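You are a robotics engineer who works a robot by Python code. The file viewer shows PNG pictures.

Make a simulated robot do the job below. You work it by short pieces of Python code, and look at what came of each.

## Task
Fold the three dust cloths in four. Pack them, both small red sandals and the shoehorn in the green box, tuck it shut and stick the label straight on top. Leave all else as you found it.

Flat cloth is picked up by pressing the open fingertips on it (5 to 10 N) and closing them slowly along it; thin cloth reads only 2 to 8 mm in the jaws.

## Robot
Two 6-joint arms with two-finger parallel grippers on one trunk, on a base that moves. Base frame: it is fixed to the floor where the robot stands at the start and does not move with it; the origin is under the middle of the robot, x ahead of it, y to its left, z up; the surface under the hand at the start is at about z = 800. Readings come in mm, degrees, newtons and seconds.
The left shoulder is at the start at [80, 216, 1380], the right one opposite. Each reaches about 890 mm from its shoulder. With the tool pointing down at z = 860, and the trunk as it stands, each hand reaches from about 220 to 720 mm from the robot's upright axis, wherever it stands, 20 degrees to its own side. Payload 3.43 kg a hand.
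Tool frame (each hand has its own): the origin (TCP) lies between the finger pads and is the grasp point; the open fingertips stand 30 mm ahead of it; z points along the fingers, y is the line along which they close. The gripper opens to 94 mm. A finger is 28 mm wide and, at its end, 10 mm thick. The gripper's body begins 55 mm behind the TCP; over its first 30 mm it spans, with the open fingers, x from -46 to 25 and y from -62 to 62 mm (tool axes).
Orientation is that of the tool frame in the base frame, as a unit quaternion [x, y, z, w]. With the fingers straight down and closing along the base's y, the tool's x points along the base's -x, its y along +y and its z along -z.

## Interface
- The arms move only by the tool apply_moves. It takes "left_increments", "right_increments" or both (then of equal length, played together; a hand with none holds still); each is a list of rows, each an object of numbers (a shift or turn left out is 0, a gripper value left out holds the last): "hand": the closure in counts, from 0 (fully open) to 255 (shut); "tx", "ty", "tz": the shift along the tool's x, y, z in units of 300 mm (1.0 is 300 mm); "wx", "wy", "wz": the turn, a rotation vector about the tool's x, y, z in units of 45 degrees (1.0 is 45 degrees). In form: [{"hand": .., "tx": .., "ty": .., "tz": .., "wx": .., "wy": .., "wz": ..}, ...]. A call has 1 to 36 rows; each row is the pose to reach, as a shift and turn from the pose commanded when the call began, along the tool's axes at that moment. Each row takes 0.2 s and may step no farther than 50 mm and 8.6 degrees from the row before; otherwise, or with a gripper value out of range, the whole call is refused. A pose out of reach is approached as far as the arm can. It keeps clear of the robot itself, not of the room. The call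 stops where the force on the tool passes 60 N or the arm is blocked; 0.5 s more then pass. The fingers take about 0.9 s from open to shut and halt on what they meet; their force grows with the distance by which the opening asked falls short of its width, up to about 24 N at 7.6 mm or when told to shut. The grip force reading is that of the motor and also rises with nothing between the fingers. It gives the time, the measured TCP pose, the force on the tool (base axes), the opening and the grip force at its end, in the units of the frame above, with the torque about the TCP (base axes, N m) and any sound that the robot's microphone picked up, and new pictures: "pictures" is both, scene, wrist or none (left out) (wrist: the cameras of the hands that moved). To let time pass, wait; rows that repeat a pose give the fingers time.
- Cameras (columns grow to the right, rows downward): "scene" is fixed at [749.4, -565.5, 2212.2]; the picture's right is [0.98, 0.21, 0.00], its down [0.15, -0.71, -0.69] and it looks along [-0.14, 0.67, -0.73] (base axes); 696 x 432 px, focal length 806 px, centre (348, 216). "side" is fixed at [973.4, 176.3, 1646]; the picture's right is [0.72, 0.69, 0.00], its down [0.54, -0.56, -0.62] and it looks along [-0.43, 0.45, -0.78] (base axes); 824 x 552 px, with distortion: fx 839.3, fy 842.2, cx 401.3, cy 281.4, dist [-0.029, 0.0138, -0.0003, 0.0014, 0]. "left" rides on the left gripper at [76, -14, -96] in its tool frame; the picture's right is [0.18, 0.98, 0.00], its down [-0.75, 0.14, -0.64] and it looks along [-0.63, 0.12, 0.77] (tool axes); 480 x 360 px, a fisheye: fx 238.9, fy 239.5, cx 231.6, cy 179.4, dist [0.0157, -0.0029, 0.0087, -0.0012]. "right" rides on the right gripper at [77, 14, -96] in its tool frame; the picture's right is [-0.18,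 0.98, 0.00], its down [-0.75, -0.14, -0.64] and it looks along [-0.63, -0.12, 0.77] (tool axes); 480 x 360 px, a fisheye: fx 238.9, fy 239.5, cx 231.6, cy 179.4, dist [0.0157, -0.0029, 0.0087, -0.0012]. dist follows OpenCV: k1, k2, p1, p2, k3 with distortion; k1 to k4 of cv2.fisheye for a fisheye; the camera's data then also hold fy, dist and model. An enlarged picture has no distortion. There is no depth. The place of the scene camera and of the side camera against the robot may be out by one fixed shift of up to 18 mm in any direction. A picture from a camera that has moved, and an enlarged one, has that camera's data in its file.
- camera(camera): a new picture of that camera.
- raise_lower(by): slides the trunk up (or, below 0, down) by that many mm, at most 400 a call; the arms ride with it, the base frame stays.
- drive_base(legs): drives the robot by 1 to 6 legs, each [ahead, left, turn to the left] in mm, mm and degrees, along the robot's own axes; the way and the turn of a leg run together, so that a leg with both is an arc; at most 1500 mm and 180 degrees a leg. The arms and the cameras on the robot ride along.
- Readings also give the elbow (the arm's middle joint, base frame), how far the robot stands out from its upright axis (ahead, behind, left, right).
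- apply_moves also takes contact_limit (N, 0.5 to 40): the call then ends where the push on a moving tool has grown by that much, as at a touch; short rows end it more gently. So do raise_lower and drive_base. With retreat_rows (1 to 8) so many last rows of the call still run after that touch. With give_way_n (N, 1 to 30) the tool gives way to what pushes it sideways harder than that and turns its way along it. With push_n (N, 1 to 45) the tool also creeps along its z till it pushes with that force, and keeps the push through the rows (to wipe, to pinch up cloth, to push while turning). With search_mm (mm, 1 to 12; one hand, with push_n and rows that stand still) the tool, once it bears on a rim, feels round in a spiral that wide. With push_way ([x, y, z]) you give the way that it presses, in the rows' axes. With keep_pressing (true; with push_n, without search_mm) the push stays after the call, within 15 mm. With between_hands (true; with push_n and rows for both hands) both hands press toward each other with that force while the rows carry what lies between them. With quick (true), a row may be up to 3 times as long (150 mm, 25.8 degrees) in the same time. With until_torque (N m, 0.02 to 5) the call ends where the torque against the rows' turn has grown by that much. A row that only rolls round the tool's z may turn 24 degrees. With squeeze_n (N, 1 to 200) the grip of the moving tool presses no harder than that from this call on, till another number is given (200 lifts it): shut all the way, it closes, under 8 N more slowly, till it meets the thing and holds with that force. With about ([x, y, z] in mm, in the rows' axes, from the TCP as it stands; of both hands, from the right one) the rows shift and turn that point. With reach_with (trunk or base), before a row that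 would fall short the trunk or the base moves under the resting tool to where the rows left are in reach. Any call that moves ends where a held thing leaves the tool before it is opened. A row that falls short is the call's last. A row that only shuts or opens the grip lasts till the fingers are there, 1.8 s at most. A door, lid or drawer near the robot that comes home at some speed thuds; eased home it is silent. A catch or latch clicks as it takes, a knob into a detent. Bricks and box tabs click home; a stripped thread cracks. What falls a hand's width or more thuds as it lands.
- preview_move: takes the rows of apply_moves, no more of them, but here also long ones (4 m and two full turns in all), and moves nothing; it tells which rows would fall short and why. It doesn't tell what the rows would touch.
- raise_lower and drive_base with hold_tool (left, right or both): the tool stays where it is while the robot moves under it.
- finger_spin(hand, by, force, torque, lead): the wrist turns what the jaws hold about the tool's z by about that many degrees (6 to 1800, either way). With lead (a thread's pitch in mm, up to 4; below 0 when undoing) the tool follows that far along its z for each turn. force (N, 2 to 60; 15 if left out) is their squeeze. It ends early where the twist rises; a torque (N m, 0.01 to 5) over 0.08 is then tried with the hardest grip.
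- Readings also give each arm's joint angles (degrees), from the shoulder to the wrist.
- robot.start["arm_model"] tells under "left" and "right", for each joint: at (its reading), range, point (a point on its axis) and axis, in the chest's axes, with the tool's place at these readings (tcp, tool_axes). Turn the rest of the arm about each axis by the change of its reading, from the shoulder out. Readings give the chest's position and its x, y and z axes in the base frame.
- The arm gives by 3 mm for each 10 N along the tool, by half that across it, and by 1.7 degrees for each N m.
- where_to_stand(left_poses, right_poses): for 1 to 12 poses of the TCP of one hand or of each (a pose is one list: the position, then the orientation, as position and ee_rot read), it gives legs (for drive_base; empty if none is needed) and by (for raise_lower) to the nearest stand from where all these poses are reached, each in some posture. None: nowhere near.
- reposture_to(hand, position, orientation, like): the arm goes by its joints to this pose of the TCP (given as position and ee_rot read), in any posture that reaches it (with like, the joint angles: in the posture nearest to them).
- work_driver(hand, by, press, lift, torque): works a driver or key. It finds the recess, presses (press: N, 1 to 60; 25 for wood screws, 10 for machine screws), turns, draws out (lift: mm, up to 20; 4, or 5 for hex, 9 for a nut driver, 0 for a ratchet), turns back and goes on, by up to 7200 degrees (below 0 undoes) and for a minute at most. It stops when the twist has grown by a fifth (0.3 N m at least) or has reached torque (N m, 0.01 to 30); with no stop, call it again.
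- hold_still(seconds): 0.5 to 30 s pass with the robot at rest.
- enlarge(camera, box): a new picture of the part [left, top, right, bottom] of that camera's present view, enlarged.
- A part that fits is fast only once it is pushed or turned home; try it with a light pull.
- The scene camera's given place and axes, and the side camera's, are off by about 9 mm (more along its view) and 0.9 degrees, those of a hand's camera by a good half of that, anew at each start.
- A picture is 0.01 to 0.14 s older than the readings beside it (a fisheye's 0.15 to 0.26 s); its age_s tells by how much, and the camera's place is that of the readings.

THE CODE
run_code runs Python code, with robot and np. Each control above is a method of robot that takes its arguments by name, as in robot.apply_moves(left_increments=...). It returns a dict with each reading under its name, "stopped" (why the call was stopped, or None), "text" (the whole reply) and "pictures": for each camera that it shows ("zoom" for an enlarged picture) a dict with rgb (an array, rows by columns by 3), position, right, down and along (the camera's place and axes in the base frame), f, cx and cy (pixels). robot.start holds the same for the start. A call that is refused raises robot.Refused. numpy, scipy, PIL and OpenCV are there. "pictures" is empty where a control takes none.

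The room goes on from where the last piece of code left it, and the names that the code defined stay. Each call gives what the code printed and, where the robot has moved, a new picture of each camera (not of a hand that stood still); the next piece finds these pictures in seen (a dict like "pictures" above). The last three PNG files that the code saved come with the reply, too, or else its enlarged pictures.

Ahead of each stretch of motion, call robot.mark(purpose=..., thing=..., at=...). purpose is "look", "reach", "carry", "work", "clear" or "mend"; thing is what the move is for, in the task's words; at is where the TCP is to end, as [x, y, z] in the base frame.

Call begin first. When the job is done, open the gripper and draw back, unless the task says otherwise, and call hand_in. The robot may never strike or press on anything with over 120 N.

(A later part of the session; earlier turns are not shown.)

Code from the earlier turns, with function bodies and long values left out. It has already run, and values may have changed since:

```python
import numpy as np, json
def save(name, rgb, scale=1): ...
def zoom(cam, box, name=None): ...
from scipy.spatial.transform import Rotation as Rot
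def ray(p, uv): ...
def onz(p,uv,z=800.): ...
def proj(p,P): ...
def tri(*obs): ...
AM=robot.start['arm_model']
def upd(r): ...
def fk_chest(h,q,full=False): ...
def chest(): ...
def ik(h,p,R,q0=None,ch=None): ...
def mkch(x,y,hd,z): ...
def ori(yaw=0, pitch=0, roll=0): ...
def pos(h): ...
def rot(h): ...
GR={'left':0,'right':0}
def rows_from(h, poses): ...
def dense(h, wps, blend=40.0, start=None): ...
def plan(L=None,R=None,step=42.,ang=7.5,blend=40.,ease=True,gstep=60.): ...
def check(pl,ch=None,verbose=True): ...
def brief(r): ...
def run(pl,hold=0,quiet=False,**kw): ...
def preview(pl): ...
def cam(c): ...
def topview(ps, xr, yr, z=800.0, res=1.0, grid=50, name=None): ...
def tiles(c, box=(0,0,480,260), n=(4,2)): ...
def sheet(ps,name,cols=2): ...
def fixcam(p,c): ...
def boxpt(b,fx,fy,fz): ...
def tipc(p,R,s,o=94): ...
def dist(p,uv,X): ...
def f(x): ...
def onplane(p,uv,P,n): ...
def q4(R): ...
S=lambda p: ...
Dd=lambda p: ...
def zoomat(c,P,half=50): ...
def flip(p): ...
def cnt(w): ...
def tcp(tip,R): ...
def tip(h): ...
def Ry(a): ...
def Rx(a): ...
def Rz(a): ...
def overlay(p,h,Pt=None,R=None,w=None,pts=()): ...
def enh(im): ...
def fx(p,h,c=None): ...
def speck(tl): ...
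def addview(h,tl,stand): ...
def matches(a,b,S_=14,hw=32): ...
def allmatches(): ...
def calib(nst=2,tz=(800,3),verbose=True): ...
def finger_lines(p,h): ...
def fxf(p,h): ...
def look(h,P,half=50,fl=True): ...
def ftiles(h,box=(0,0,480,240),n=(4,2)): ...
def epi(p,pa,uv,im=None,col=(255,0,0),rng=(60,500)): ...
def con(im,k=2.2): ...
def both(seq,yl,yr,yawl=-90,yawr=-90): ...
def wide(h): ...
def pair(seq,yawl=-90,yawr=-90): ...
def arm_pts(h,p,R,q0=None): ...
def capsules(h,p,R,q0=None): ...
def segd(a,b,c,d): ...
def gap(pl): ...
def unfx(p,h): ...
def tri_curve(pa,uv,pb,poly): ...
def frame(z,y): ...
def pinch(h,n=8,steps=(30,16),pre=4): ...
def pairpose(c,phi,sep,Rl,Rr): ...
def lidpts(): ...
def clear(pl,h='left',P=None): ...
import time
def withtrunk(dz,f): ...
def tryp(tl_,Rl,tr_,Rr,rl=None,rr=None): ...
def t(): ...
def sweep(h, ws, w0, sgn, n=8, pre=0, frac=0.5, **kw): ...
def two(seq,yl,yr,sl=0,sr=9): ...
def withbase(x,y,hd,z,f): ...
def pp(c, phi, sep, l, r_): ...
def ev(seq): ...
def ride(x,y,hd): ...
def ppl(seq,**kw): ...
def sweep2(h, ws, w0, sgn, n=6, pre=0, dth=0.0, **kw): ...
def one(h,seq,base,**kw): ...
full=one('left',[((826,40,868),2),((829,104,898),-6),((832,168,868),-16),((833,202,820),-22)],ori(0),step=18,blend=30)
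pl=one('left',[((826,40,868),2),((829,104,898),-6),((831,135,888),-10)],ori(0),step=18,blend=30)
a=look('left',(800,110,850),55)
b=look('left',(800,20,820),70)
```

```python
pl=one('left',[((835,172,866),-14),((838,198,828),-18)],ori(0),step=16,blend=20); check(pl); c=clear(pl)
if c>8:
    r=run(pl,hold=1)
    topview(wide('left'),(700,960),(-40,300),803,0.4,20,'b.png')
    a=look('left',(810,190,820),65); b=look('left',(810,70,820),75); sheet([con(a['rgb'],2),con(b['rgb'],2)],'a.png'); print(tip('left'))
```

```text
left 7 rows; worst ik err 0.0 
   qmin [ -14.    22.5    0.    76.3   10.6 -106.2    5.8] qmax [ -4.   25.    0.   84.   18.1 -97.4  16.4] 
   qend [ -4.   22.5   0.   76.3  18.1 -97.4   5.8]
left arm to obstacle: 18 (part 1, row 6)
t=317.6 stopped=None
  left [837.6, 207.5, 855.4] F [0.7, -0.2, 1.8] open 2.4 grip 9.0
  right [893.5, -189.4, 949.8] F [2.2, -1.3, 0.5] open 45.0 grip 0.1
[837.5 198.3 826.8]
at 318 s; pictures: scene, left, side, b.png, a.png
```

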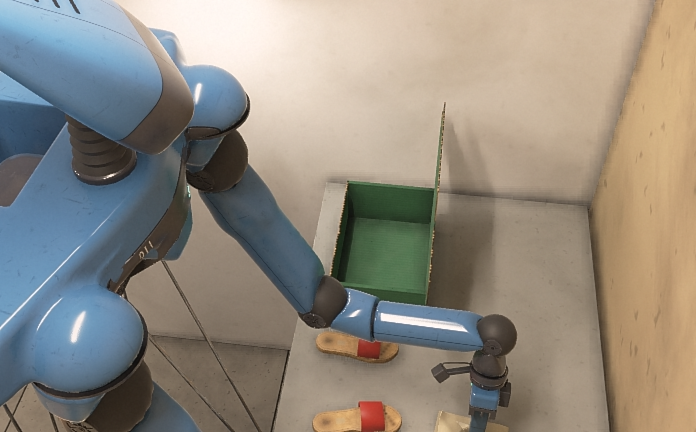

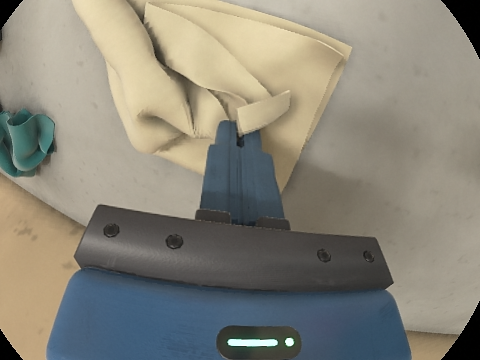

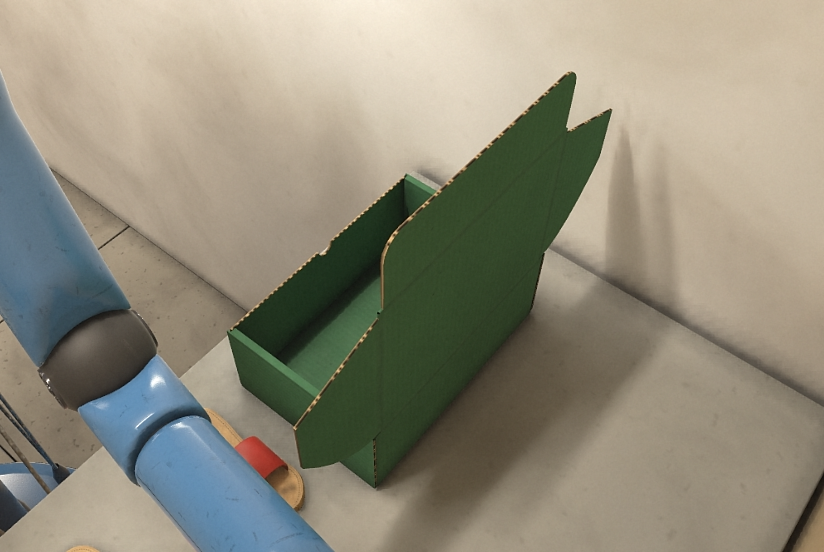

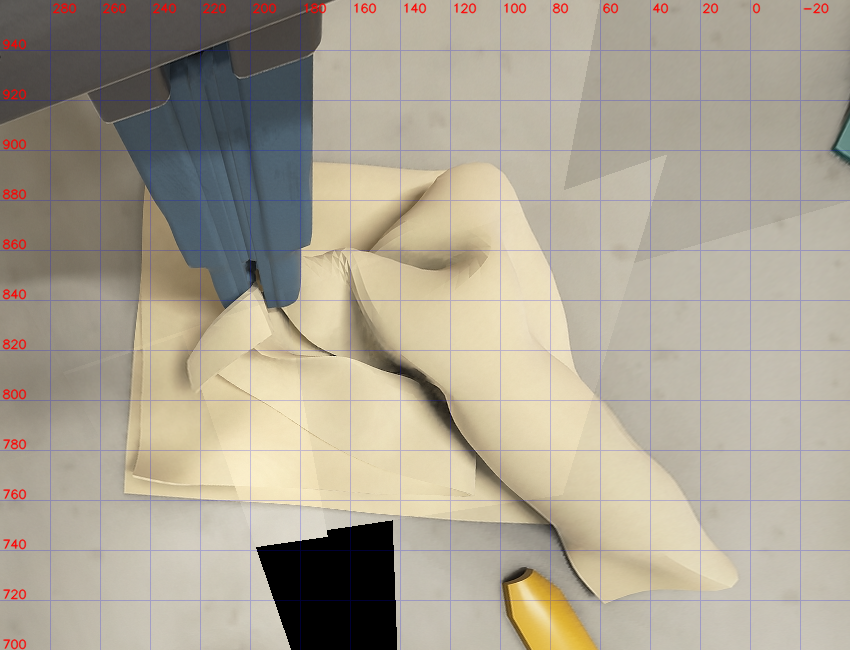

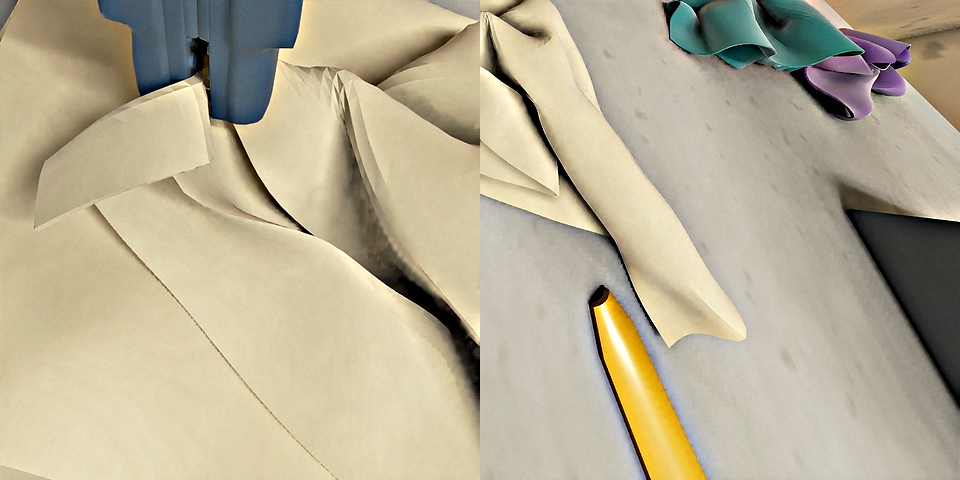

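```python
robot.mark(purpose='mend',thing='cream dust cloth, bunched: take it by two corners again',at=list(pos('left')+[-15,0,50]))
h='left'; RH=ori(0)
pl={h:[(pos(h),rot(h),cnt(w)) for w in (20,40,40)]}
r=run(pl,quiet=True)
Ra=Ry(8)@ori(70); 
pl=plan(L=[(tcp((836,200,860),Rx(-12)@ori(0)),Rx(-12)@ori(0),cnt(40)),(tcp((815,212,885),RH),RH,cnt(40))],R=[(pos('right'),rot('right')),(pos('right'),rot('right'))],step=25,ang=6,blend=15)
del pl['right']
check(pl); c=clear(pl)
if c>8:
    r=run(pl)
    topview(wide('left'),(700,960),(-40,300),803,0.4,20,'b.png')
    a=look('left',(810,215,815),50); b=look('left',(745,40,810),50); sheet([con(a['rgb'],2),con(b['rgb'],2)],'a.png'); print(tip('left'))
    c=S(zoom('scene',[430,400,510,432])); save('c.png',con(c['rgb'],2))
```

```text
left 5 rows; worst ik err 0.0 
   qmin [ -11.2   21.6    0.    78.4    0.  -111.7    6.6] qmax [ -4.6  22.7   0.   90.2  16.5 -99.3  10.4] 
   qend [ -11.2   21.6    0.    90.2    0.  -111.7   10.4]
left arm to obstacle: 23 (part 1, row 0)
t=320.6 stopped=None
  left [815.1, 211.0, 914.8] F [2.9, 0.2, -0.7] open 40.5 grip 0.1
  right [893.5, -189.3, 949.8] F [2.2, -1.3, 0.7] open 45.0 grip 0.0
[815.  211.1 884.8]
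at 321 s; pictures: scene, left, side, b.png, a.png, c.png
```

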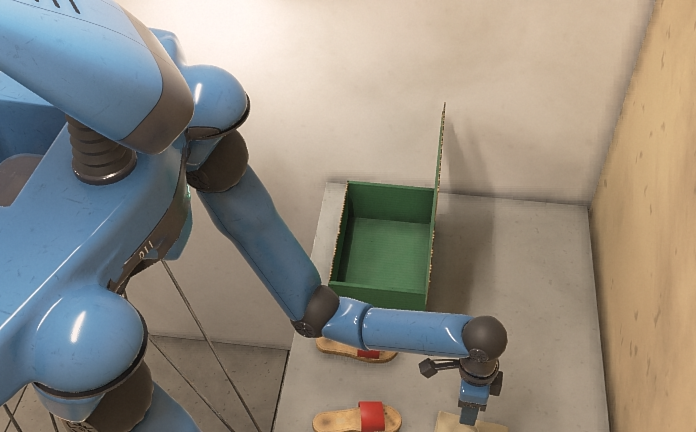

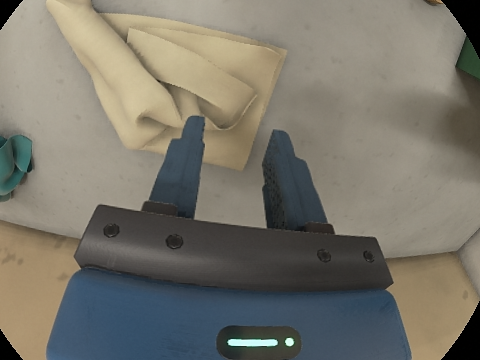

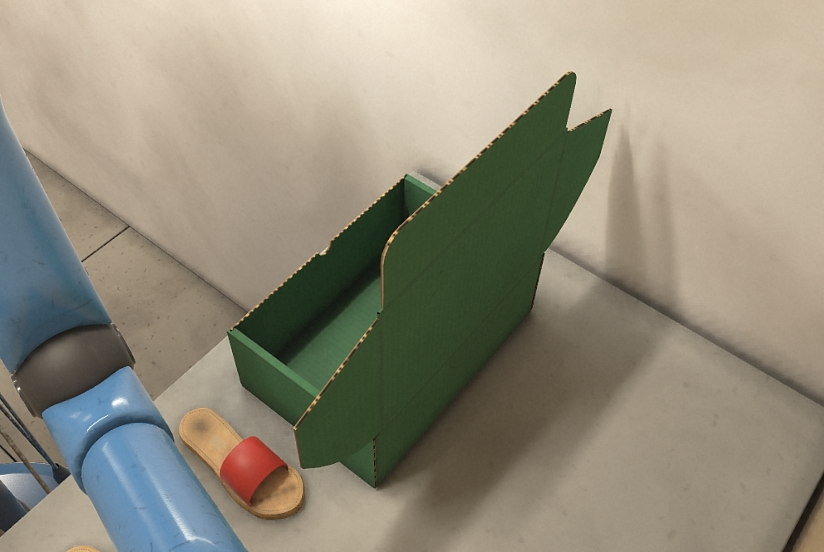

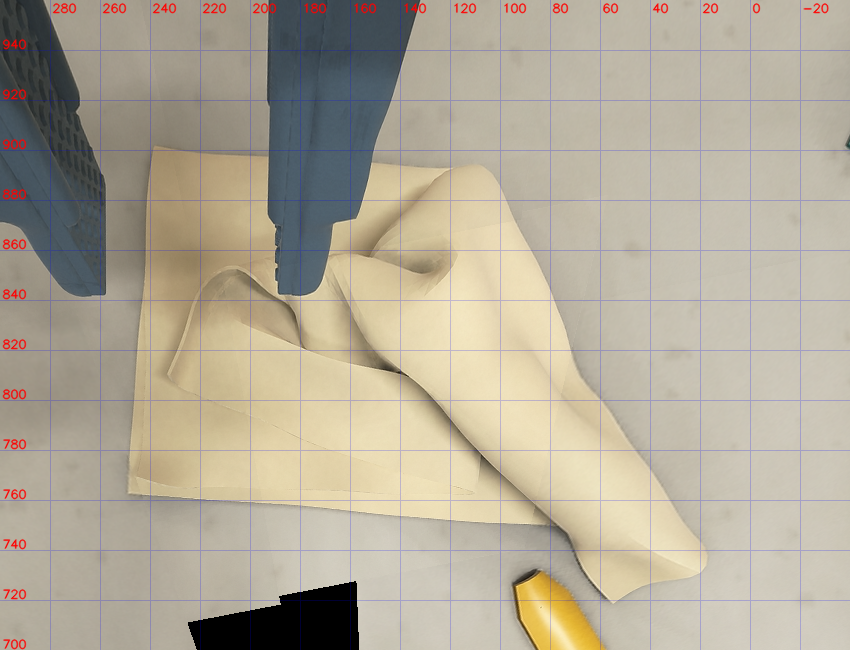

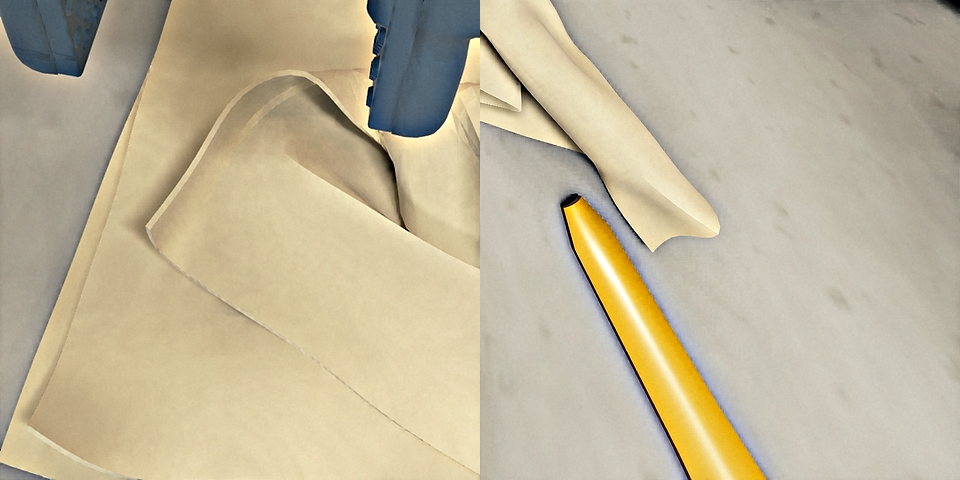

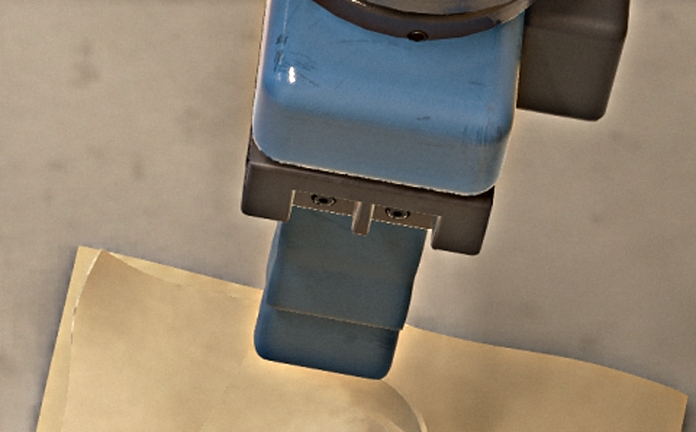

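```python
RG=ori(-23)
robot.mark(purpose='mend',thing='cream dust cloth, take the free corner',at=list(tcp((815,222,805),RG)))
pl=plan(L=[(tcp((815,222,830),RG),RG,cnt(36)),(tcp((815,222,809),RG),RG,cnt(36))],step=25,ang=7,blend=10)
check(pl); c=clear(pl)
if c>8:
    r=run(pl)
    a0=look('left',tip('left'),40)
    r=sweep2('left',[31,26,21,16,0,0,0],36,-1,n=4,pre=4)
    a=look('left',tip('left'),40); sheet([con(a0['rgb'],2),con(a['rgb'],2)],'a.png'); print(tip('left'))
```

```text
left 6 rows; worst ik err 0.0 
   qmin [ -11.2   19.4    0.    79.7   -0.1 -110.7  -13.7] qmax [-10.   21.4   0.   89.1  -0.  -99.    7.9] 
   qend [-10.   19.4   0.   79.7  -0.  -99.  -13.7]
left arm to obstacle: 56 (part 1, row 5)
t=322.1 stopped=None
  left [815.1, 222.2, 838.9] F [-0.9, -0.1, 1.1] open 36.9 grip 0.0
  right [893.5, -189.4, 949.8] F [2.2, -1.2, 0.5] open 45.0 grip 0.2
t=324.7 stopped=None
  left [808.9, 207.9, 833.8] F [2.3, 2.5, 3.6] open 5.7 grip 2.3
  right [893.2, -189.4, 949.9] F [2.3, -1.3, 0.6] open 45.0 grip 0.1
[808.9 207.8 803.8]
at 325 s; pictures: scene, left, side, a.png
```

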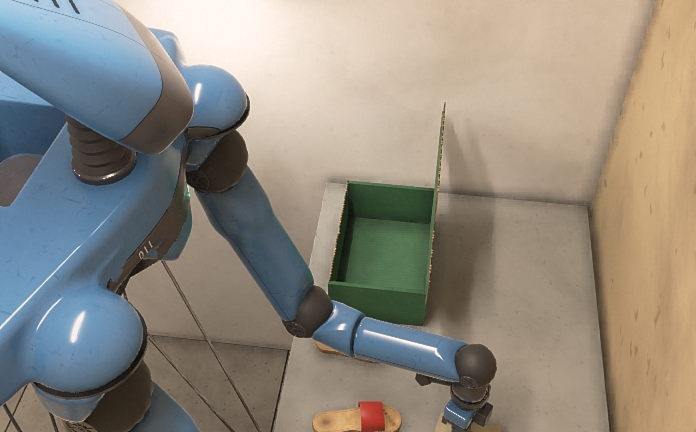

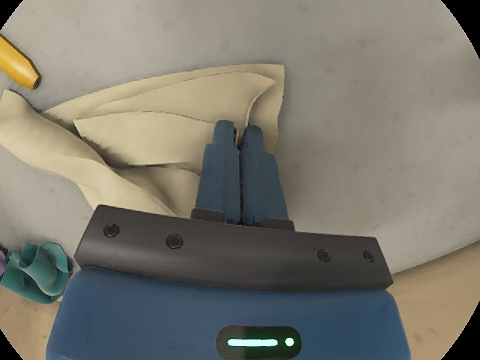

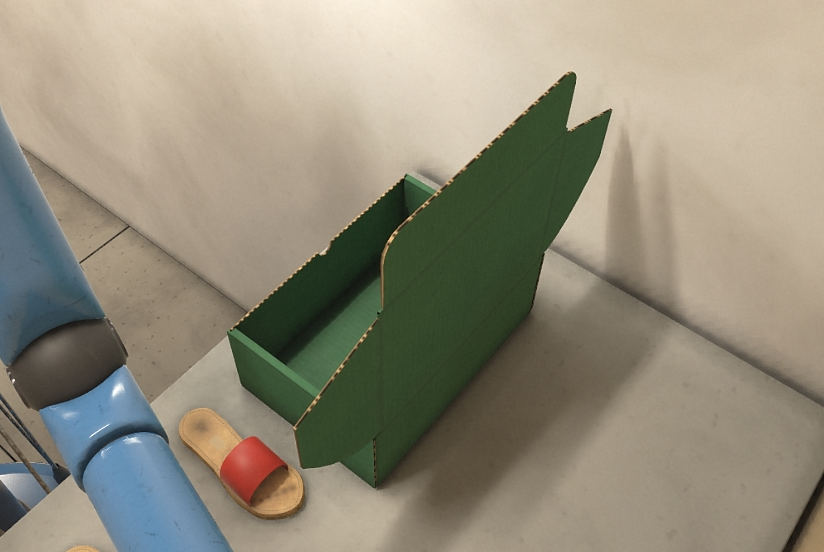

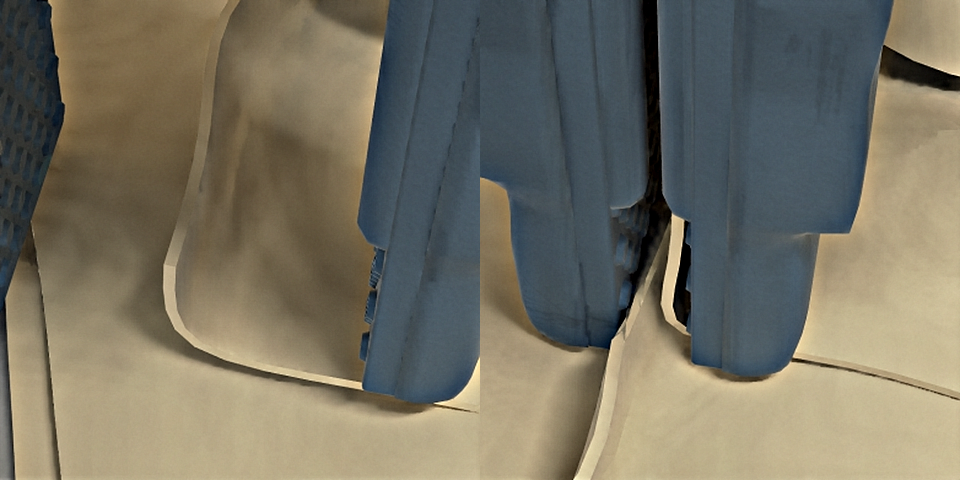

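```python
h='left'; p0,R0=pos(h),rot(h); yv=R0[:,1]
pl={h:[(p0+yv*(w-5)/2+[0,0,dz],R0,cnt(w)) for w,dz in ((16,0),(28,.5),(40,1),(40,1),(40,1))]}
r=run(pl)
a=look('left',tip('left')+[-10,0,0],45); save('a.png',con(a['rgb'],2)); print(tip('left'))
```

```text
t=325.8 stopped=None
  left [815.0, 223.4, 834.0] F [0.7, 1.7, 1.8] open 39.9 grip 0.1
  right [893.3, -189.7, 949.8] F [2.3, -1.3, 0.5] open 45.0 grip 0.0
[815.  223.3 804. ]
at 326 s; pictures: scene, left, side, a.png
```

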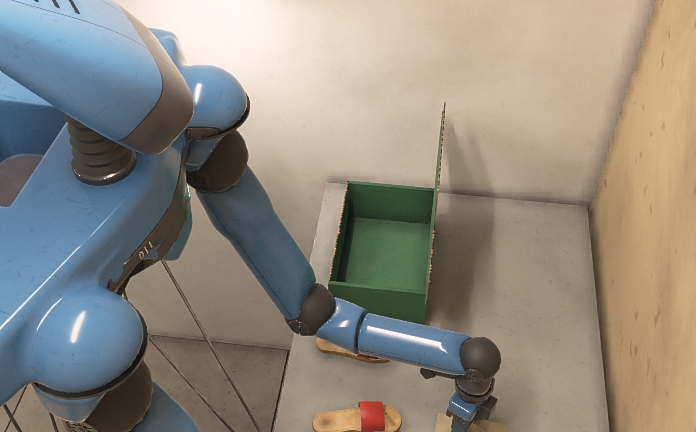

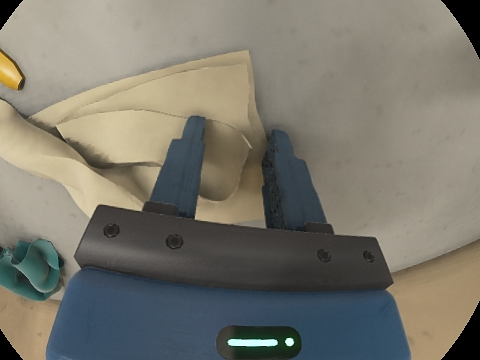

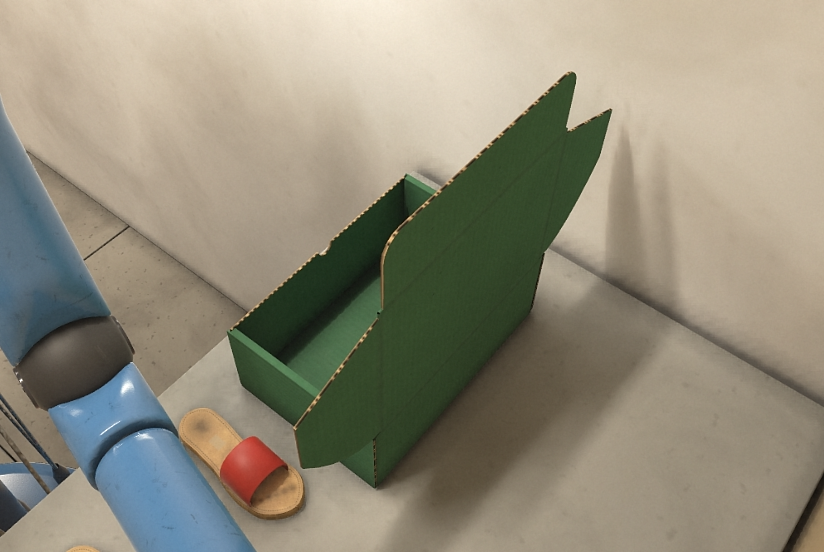

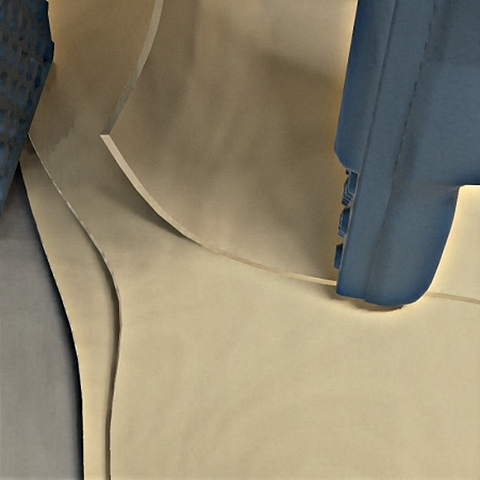

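```python
h='left'; p0,R0=pos(h),rot(h); sgn=-1; piv=p0+R0@np.array([0,sgn*20,30.])+[0,0,0.3]
ps=[]
for w,th in ((40,7),(38,13),(33,14),(28,14),(22,14),(16,12),(0,10),(0,10),(0,10)):
    R=R0@Rot.from_rotvec([sgn*np.radians(th),0,0]).as_matrix(); ps.append((piv-R@np.array([0,sgn*max(w,3)/2,30.]),R,cnt(w)))
o=ps[1][0]+ps[1][1]@np.array([0,19,30.]); print('outer tip',o); assert o[2]>piv[2]+5
r=run({h:ps})
a=look('left',tip('left')+[-10,0,0],45); save('a.png',con(a['rgb'],2)); print(tip('left'))
```

```text
outer tip [821.8 238.9 812.8]
t=327.7 stopped=None
  left [806.2, 202.2, 836.6] F [2.0, 2.8, 6.8] open 1.8 grip 20.3
  right [893.0, -189.5, 950.1] F [1.3, -0.4, 1.0] open 45.0 grip 0.0
[808.4 207.1 807.1]
at 328 s; pictures: scene, left, side, a.png
```

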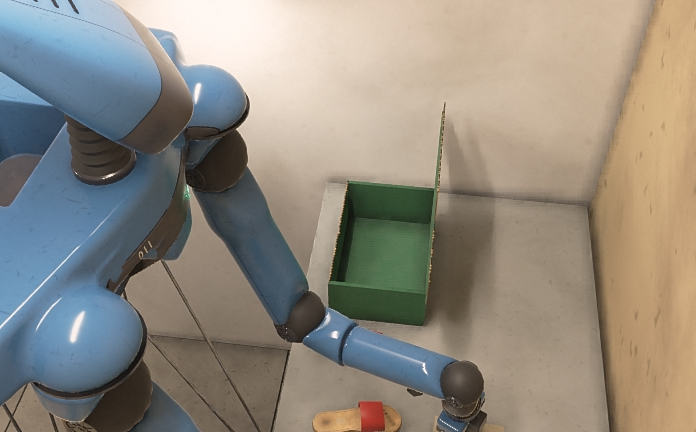

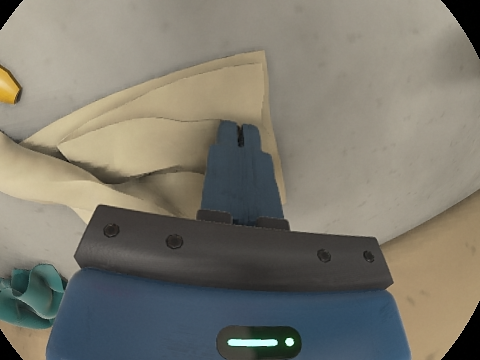

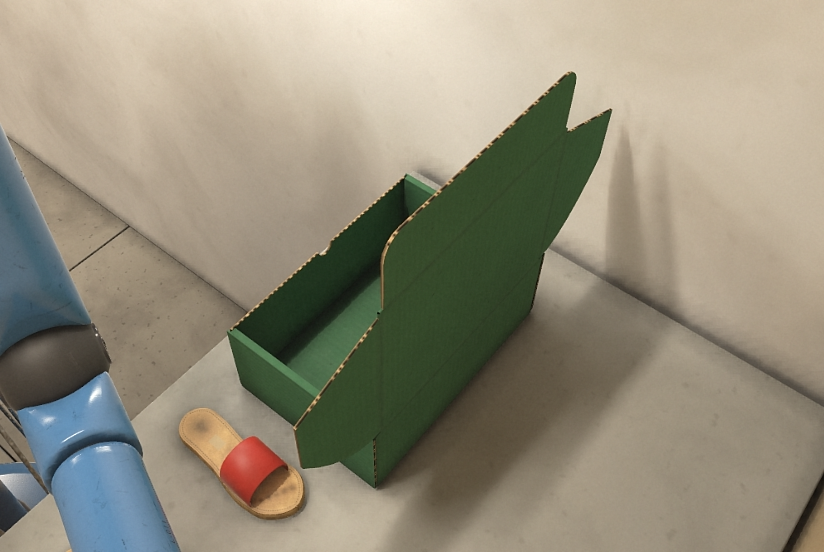

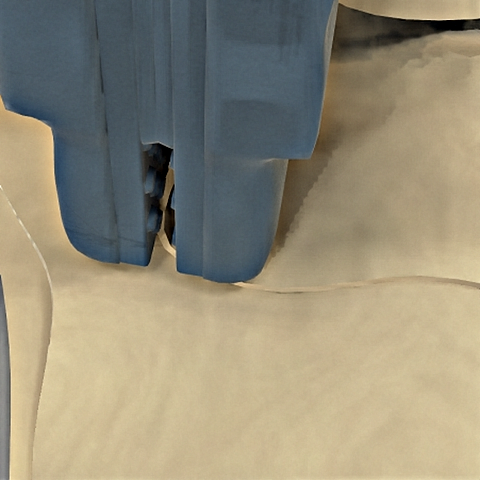

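```python
RHG=Ry(40)@ori(-90); RWT=ori(55,62)
robot.mark(purpose='mend',thing='cream dust cloth, hang it from one corner',at=list(tcp((915,70,1190),RHG)))
R1=Ry(10)@ori(-35); R2=Ry(28)@ori(-70)
Rr1=Ry(20)@ori(125); Rr2=ori(85,40)
pl=plan(L=[(tcp((835,175,920),R1),R1),(tcp((885,110,1080),R2),R2),(tcp((915,70,1190),RHG),RHG)],
        R=[(tcp((885,-185,950),Rr1),Rr1,cnt(40)),(tcp((860,-165,980),Rr2),Rr2,cnt(40)),(tcp((835,-135,1000),RWT),RWT,cnt(40))],step=36,ang=7.5)
ok=check(pl); g=gap(pl); c=clear(pl)
```

```text
left 18 rows; worst ik err 0.0 
   qmin [ -29.3   17.6    0.    84.1  -19.1 -111.7  -74.1] qmax [-16.2  43.2   0.  105.2  -2.8 -98.9 -10.4] 
   qend [ -29.3   43.2    0.   104.4  -19.1 -110.2  -74.1]
right 18 rows; worst ik err 9.5 
   qmin [   7.2   10.     0.    82.3    1.6 -115.  -152.3] qmax [ 26.   30.6   0.  104.9  60.6 -93.6 -63.6] 
   qend [ 26.   10.    0.  104.9  60.6 -93.6 -63.6]
least gap between arms 229 (parts 3,3) at row 3
left arm to obstacle: 95 (part 1, row 2)
at 328 s; pictures: none, as the robot has not moved
```

```python
Rr1=Ry(32)@ori(125); Rr2=Ry(32)@ori(80,30)
pl=plan(L=[(tcp((835,175,920),R1),R1),(tcp((885,110,1080),R2),R2),(tcp((915,70,1190),RHG),RHG)],
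        R=[(tcp((890,-185,945),Rr1),Rr1,cnt(40)),(tcp((868,-165,975),Rr2),Rr2,cnt(40)),(tcp((835,-135,1000),RWT),RWT,cnt(40))],step=36,ang=7.5)
ok=check(pl); g=gap(pl); c=clear(pl)
if ok and g>10 and c>10:
    r=run(pl,hold=2)
    a=look('left',(915,70,980),110); b=look('right',(915,70,990),150); c=S(zoom('scene',[480,300,640,432]))
    sheet([con(a['rgb'],2),con(b['rgb'],2)],'a.png'); save('b.png',con(c['rgb'],2))
```

```text
left 19 rows; worst ik err 0.0 
   qmin [ -29.3   17.6    0.    83.5  -19.1 -111.7  -74.1] qmax [-16.3  43.2   0.  105.2  -2.8 -98.5 -10. ] 
   qend [ -29.3   43.2    0.   104.4  -19.1 -110.2  -74.1]
right 19 rows; worst ik err 0.0 
   qmin [   7.4   10.     0.    89.5    2.  -101.3 -153.1] qmax [ 26.   25.6   0.  106.2  60.6 -88.4 -63.6] 
   qend [ 26.   10.    0.  104.9  60.6 -93.6 -63.6]
least gap between arms 223 (parts 3,3) at row 4
left arm to obstacle: 95 (part 1, row 3)
t=332.3 stopped=None
  left [898.1, 71.2, 1209.4] F [1.2, 0.4, -0.9] open 1.8 grip 20.1
  right [820.0, -156.6, 1013.0] F [0.3, -1.6, -1.3] open 40.2 grip 0.1
at 333 s; pictures: scene, right, left, side, a.png, b.png
```

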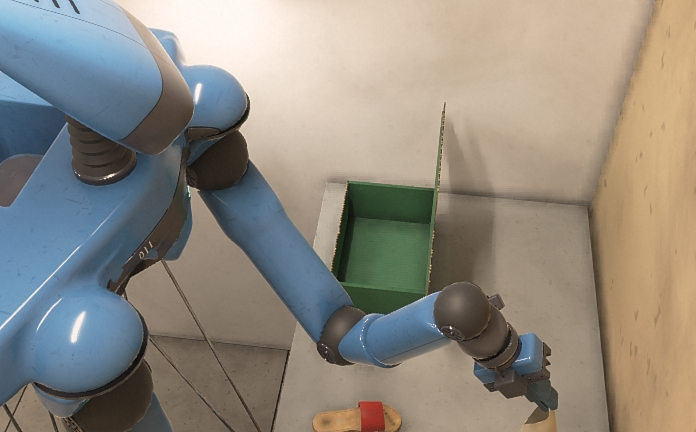

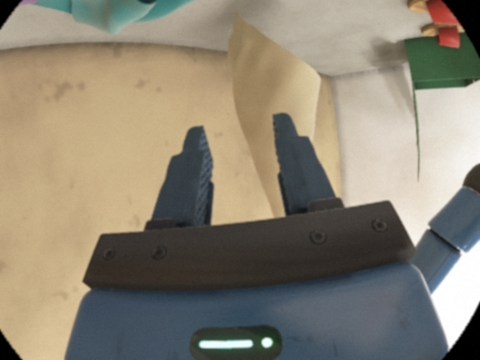

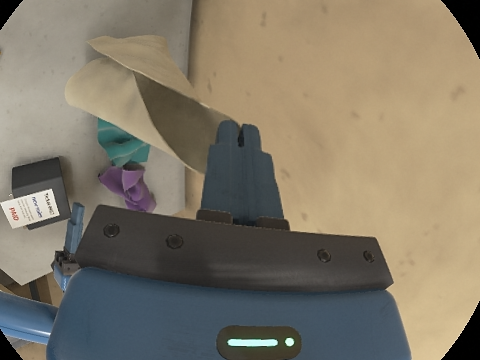

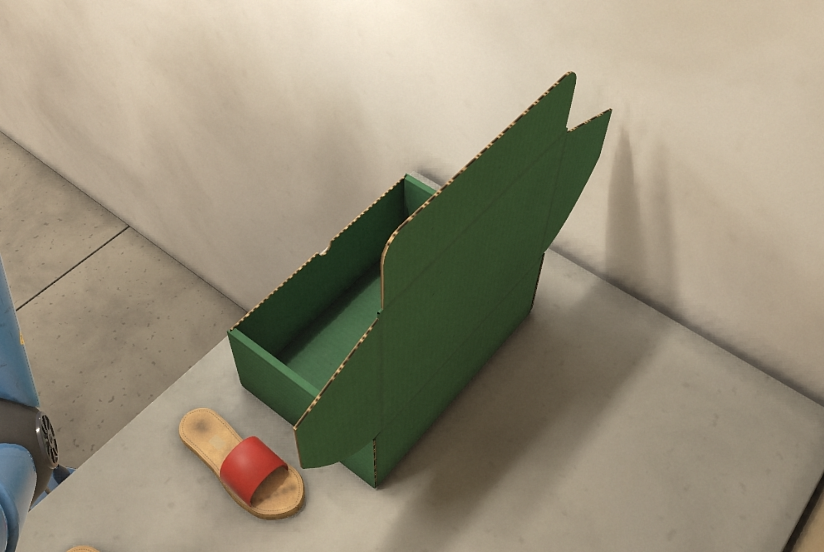

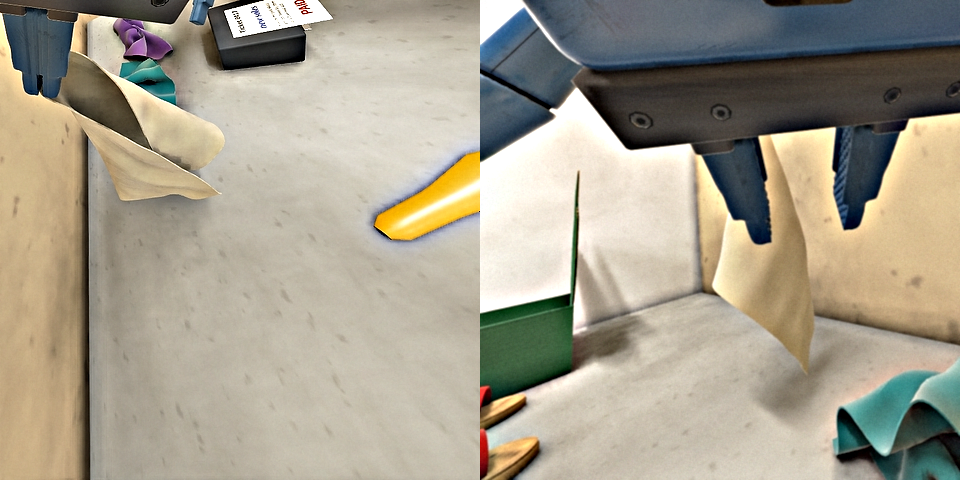

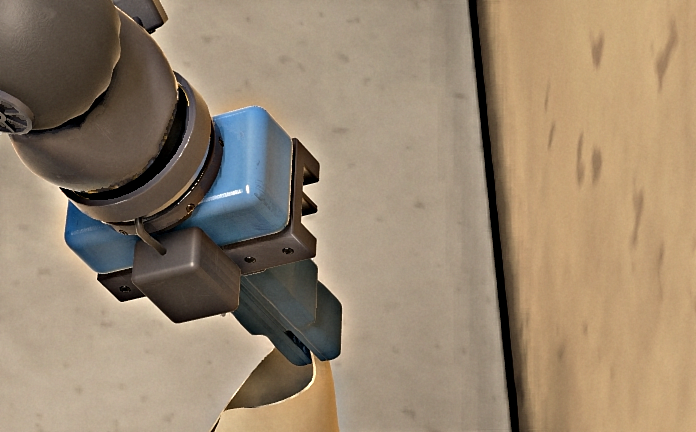

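```python
a=look('left',(915,70,980),55); b=look('right',(905,70,940),100)
sheet([con(a['rgb'],2),con(b['rgb'],2)],'a.png'); print(a['position'],b['position'])
```

```text
[ 823.   150.2 1275.8] [ 741.3 -250.6  992.7]
at 336 s; pictures: a.png
```

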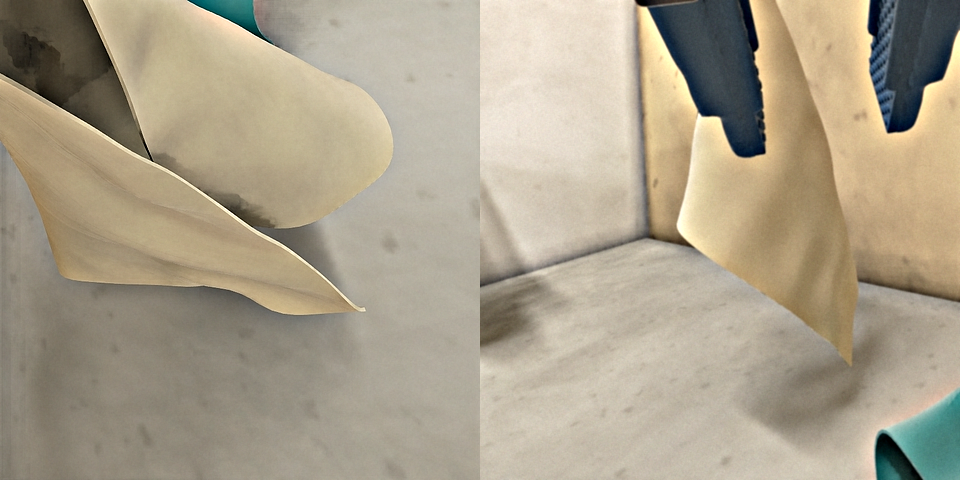

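```python
for a_,b_ in [(35,30),(40,22),(45,15),(45,0),(50,25)]:
    R_=Rx(a_)@Ry(b_)@ori(-90); print(a_,b_,end=' '); tryp((915,80,1185),R_,tip('right'),rot('right'))
print(AM['left']['range'])
```

```text
35 30   L [ -37.   51.    0.   82.  -50. -114.  -92.] 0  R [ 26.  10.   0. 105.  61. -94. -64.] 0 | least gap between arms 218 (parts 3,5) at row 0
left arm to obstacle: 219 (part 0, row 0)
40 22   L [ -37.   57.    0.   68.  -53. -115.  -90.] 16  R [ 26.  10.   0. 105.  61. -94. -64.] 0 | least gap between arms 212 (parts 1,3) at row 0
left arm to obstacle: 234 (part 0, row 0)
45 15   L [ -37.   66.    0.   47.  -53. -115.  -84.] 28  R [ 26.  10.   0. 105.  61. -94. -64.] 0 | least gap between arms 206 (parts 3,5) at row 0
left arm to obstacle: 263 (part 0, row 0)
45 0   L [ -35.   86.    0.    6.  -40. -115.  -66.] 3  R [ 26.  10.   0. 105.  61. -94. -64.] 0 | least gap between arms 217 (parts 3,5) at row 0
left arm to obstacle: 317 (part 0, row 0)
50 25   L [ -40.   55.    0.   68.  -62. -114.  -95.] 0  R [ 26.  10.   0. 105.  61. -94. -64.] 0 | least gap between arms 187 (parts 1,3) at row 0
left arm to obstacle: 241 (part 0, row 0)
[[-107.0, 107.0], [-66.0, 124.0], [0.0, 0.0], [2.0, 147.0], [-164.0, 164.0], [-115.0, 115.0], [-172.0, 172.0]]
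at 336 s; pictures: none, as the robot has not moved
```

```python
RHG2=Rx(42)@Ry(31)@ori(-90)
robot.mark(purpose='mend',thing='cream dust cloth, open the hanging cone',at=list(tcp((915,80,1185),RHG2)))
Rm=Rx(21)@Ry(37)@ori(-90)
pl=plan(L=[(tcp((915,75,1187),Rm),Rm),(tcp((915,80,1185),RHG2),RHG2)],ang=8)
ok=check(pl); g=gap(pl)
if ok:
    r=run(pl,hold=2)
    a=look('left',(915,80,980),70); b=look('right',(905,80,940),100); c=S(zoom('scene',[480,330,600,432]))
    sheet([con(a['rgb'],2),con(b['rgb'],2)],'a.png'); print(a['position'],b['position']); save('b.png',con(c['rgb'],2))
```

```text
left 7 rows; worst ik err 0.0 
   qmin [ -39.    43.8    0.    79.6  -56.  -112.   -94.9] qmax [ -30.1   50.5    0.   102.6  -21.9 -110.6  -76.2] 
   qend [ -39.    50.5    0.    79.6  -56.  -111.9  -94.9]
least gap between arms 204 (parts 1,3) at row 6
t=337.9 stopped=None
  left [899.5, 62.8, 1204.4] F [1.0, 1.0, 0.6] open 1.8 grip 20.0
  right [820.0, -156.7, 1013.0] F [0.3, -1.5, -1.3] open 40.2 grip 0.2
[ 834.9   69.8 1313.6] [ 741.3 -250.7  992.7]
at 338 s; pictures: scene, left, side, a.png, b.png
```

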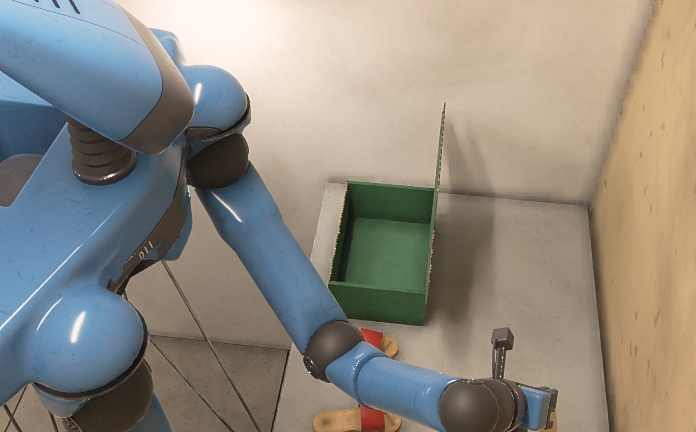

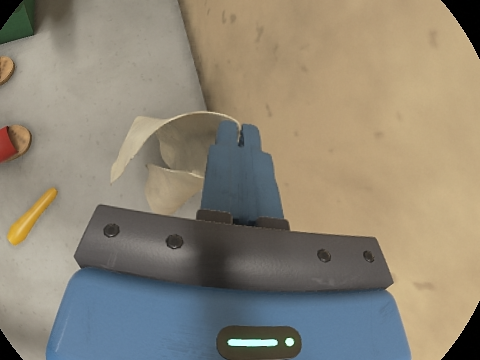

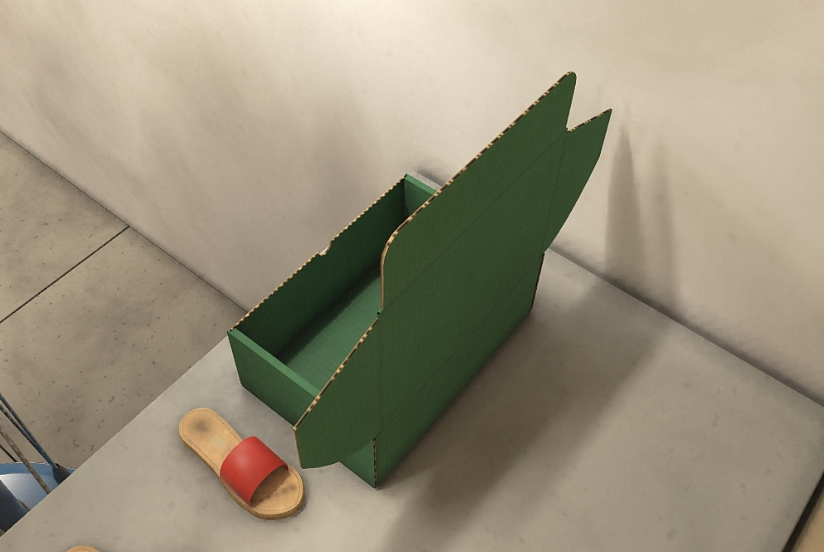

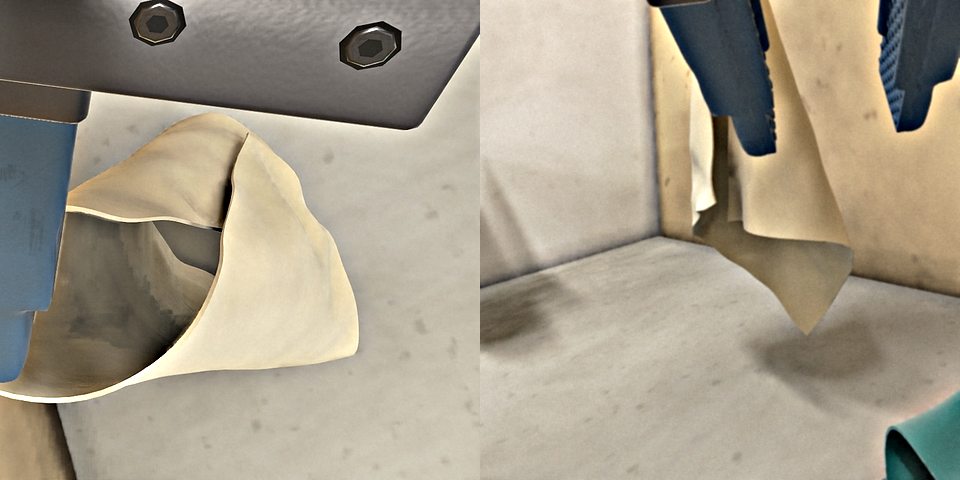

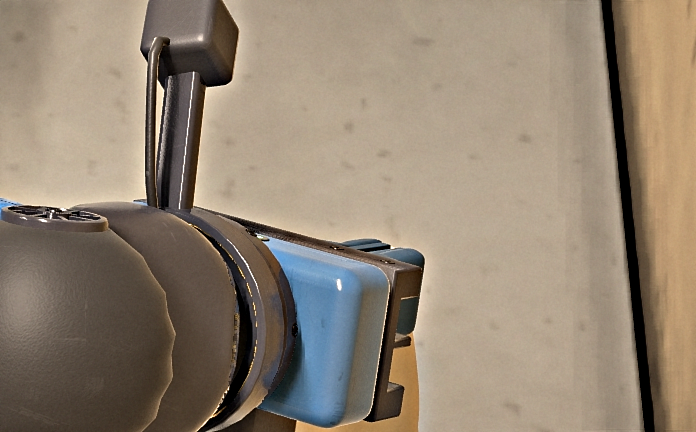

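```python
a=look('left',(895,70,960),65); b=look('right',(890,70,950),70)
sheet([con(a['rgb'],2),con(b['rgb'],2)],'a.png')
```

```text
at 341 s; pictures: a.png
```

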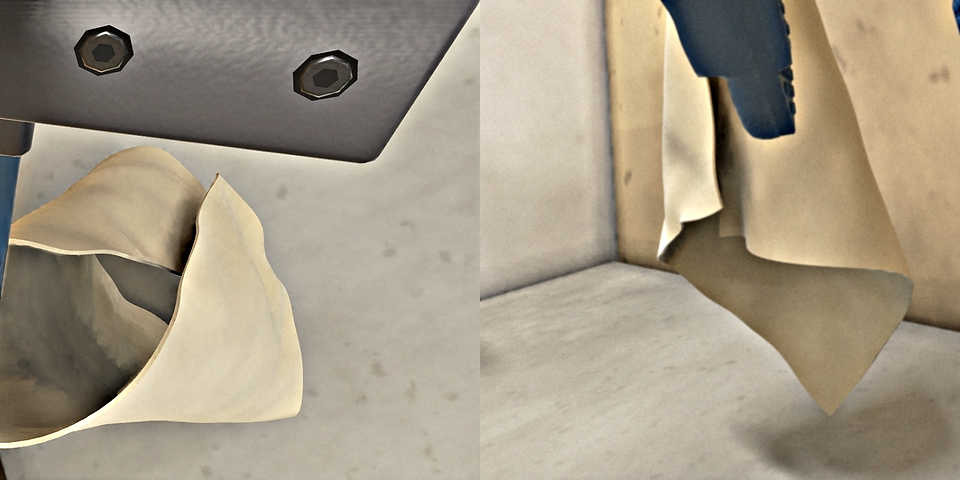

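```python
R0=rot('left'); print(R0[:,1].round(2))
for th in (-40,-60,40,60):
    R_=R0@Rot.from_rotvec([0,0,np.radians(th)]).as_matrix(); print(th,R_[:,1].round(2).tolist(),(-R_[:,0]).round(2).tolist())
th=60 if abs((R0@Rot.from_rotvec([0,0,np.radians(40)]).as_matrix())[2,1])<0.2 else -60
RHG3=R0@Rot.from_rotvec([0,0,np.radians(th)]).as_matrix()
robot.mark(purpose='mend',thing='cream dust cloth, open the hanging cone',at=list(pos('left')))
pl=plan(L=[(pos('left'),RHG3)],ang=8.4)
if check(pl):
    r=run(pl,hold=2); time.sleep(1.5)
    a=look('left',(905,70,960),75); b=look('right',(890,70,950),90)
    sheet([con(a['rgb'],2),con(b['rgb'],2)],'a.png'); print(a['position'],b['position'])
```

```text
[ 0.8 -0.3  0.4]
-40 [0.65, 0.21, 0.73] [0.55, -0.79, -0.26]
-60 [0.43, 0.47, 0.77] [0.74, -0.67, 0.0]
40 [0.65, -0.74, -0.13] [-0.55, -0.35, -0.76]
60 [0.43, -0.82, -0.39] [-0.74, -0.07, -0.67]
left 9 rows; worst ik err 0.0 
   qmin [ -39.    50.3    0.    80.   -56.  -111.6 -155. ] qmax [ -39.    50.3    0.    80.   -56.  -111.6  -98.8] 
   qend [ -39.    50.3    0.    80.   -56.  -111.6 -155. ]
t=343.8 stopped=None
  left [899.7, 62.6, 1203.9] F [0.3, 0.1, -0.9] open 1.8 grip 20.8
  right [820.0, -156.9, 1013.0] F [0.4, -1.5, -1.3] open 40.2 grip 0.1
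[ 899.9   24.2 1324.9] [ 741.3 -250.6  992.7]
at 346 s; pictures: scene, left, side, a.png
```

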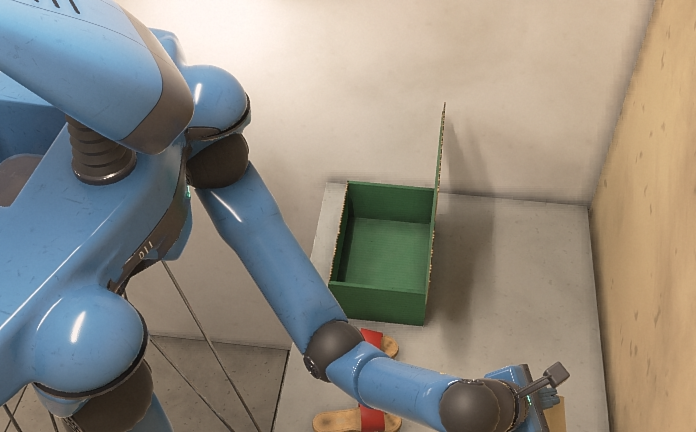

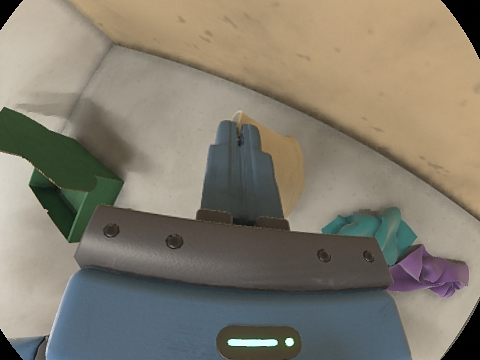

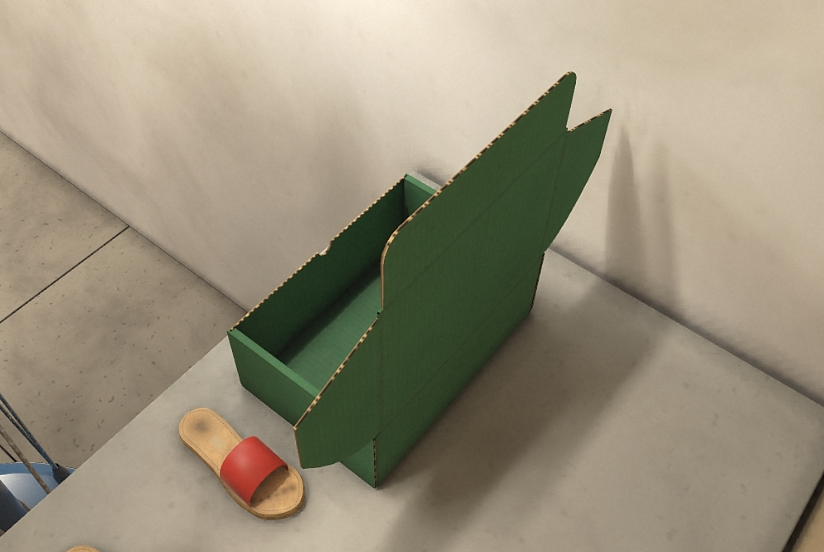

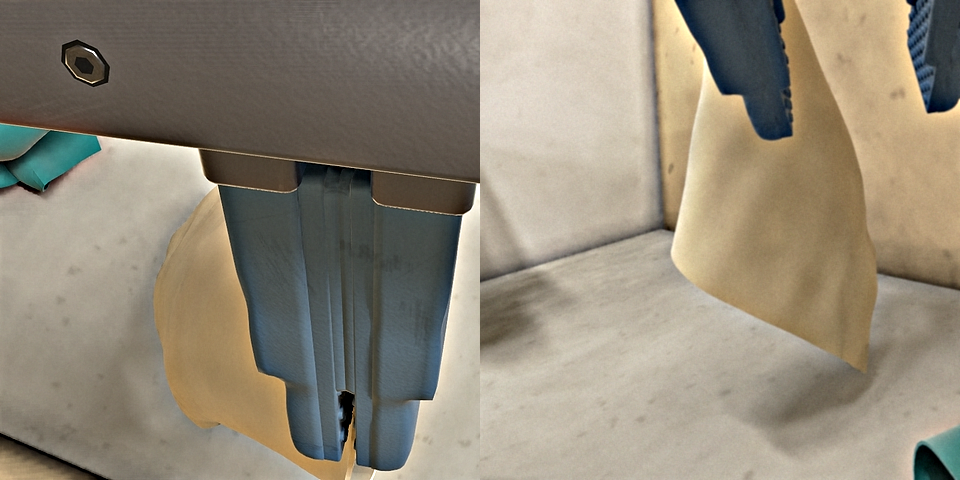

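```python
RHG4=Rz(48)@Ry(82)@ori(180)
print(RHG4.round(2).tolist())
robot.mark(purpose='mend',thing='cream dust cloth, let the wanted edge hang straight',at=list(tcp((910,55,1195),RHG4)))
pl=plan(L=[(tcp((910,55,1195),RHG4),RHG4)],ang=8.4)
if check(pl) and gap(pl)>10:
    r=run(pl,hold=2); time.sleep(1.5)
    a=look('left',(915,60,960),85); b=look('right',(890,55,950),90); c=S(zoom('scene',[480,330,600,432]))
    sheet([con(a['rgb'],2),con(b['rgb'],2)],'a.png'); print(a['position'],b['position'])
```

```text
[[0.09, 0.74, 0.66], [0.1, -0.67, 0.74], [0.99, -0.0, -0.14]]
left 7 rows; worst ik err 0.0 
   qmin [ -46.3   44.2    0.    70.9  -84.2 -110.  -152.2] qmax [ -39.8   49.5    0.    80.2  -58.1  -96.6 -114.5] 
   qend [ -46.3   44.3    0.    70.9  -84.2  -96.6 -114.5]
least gap between arms 94 (parts 1,3) at row 6
t=347.7 stopped=None
  left [889.7, 32.9, 1199.1] F [1.5, 3.0, 0.0] open 1.8 grip 20.3
  right [820.0, -156.8, 1013.0] F [0.3, -1.6, -1.1] open 40.2 grip 0.1
[ 820.   -21.8 1289.8] [ 741.3 -250.6  992.7]
at 350 s; pictures: scene, left, side, a.png
```

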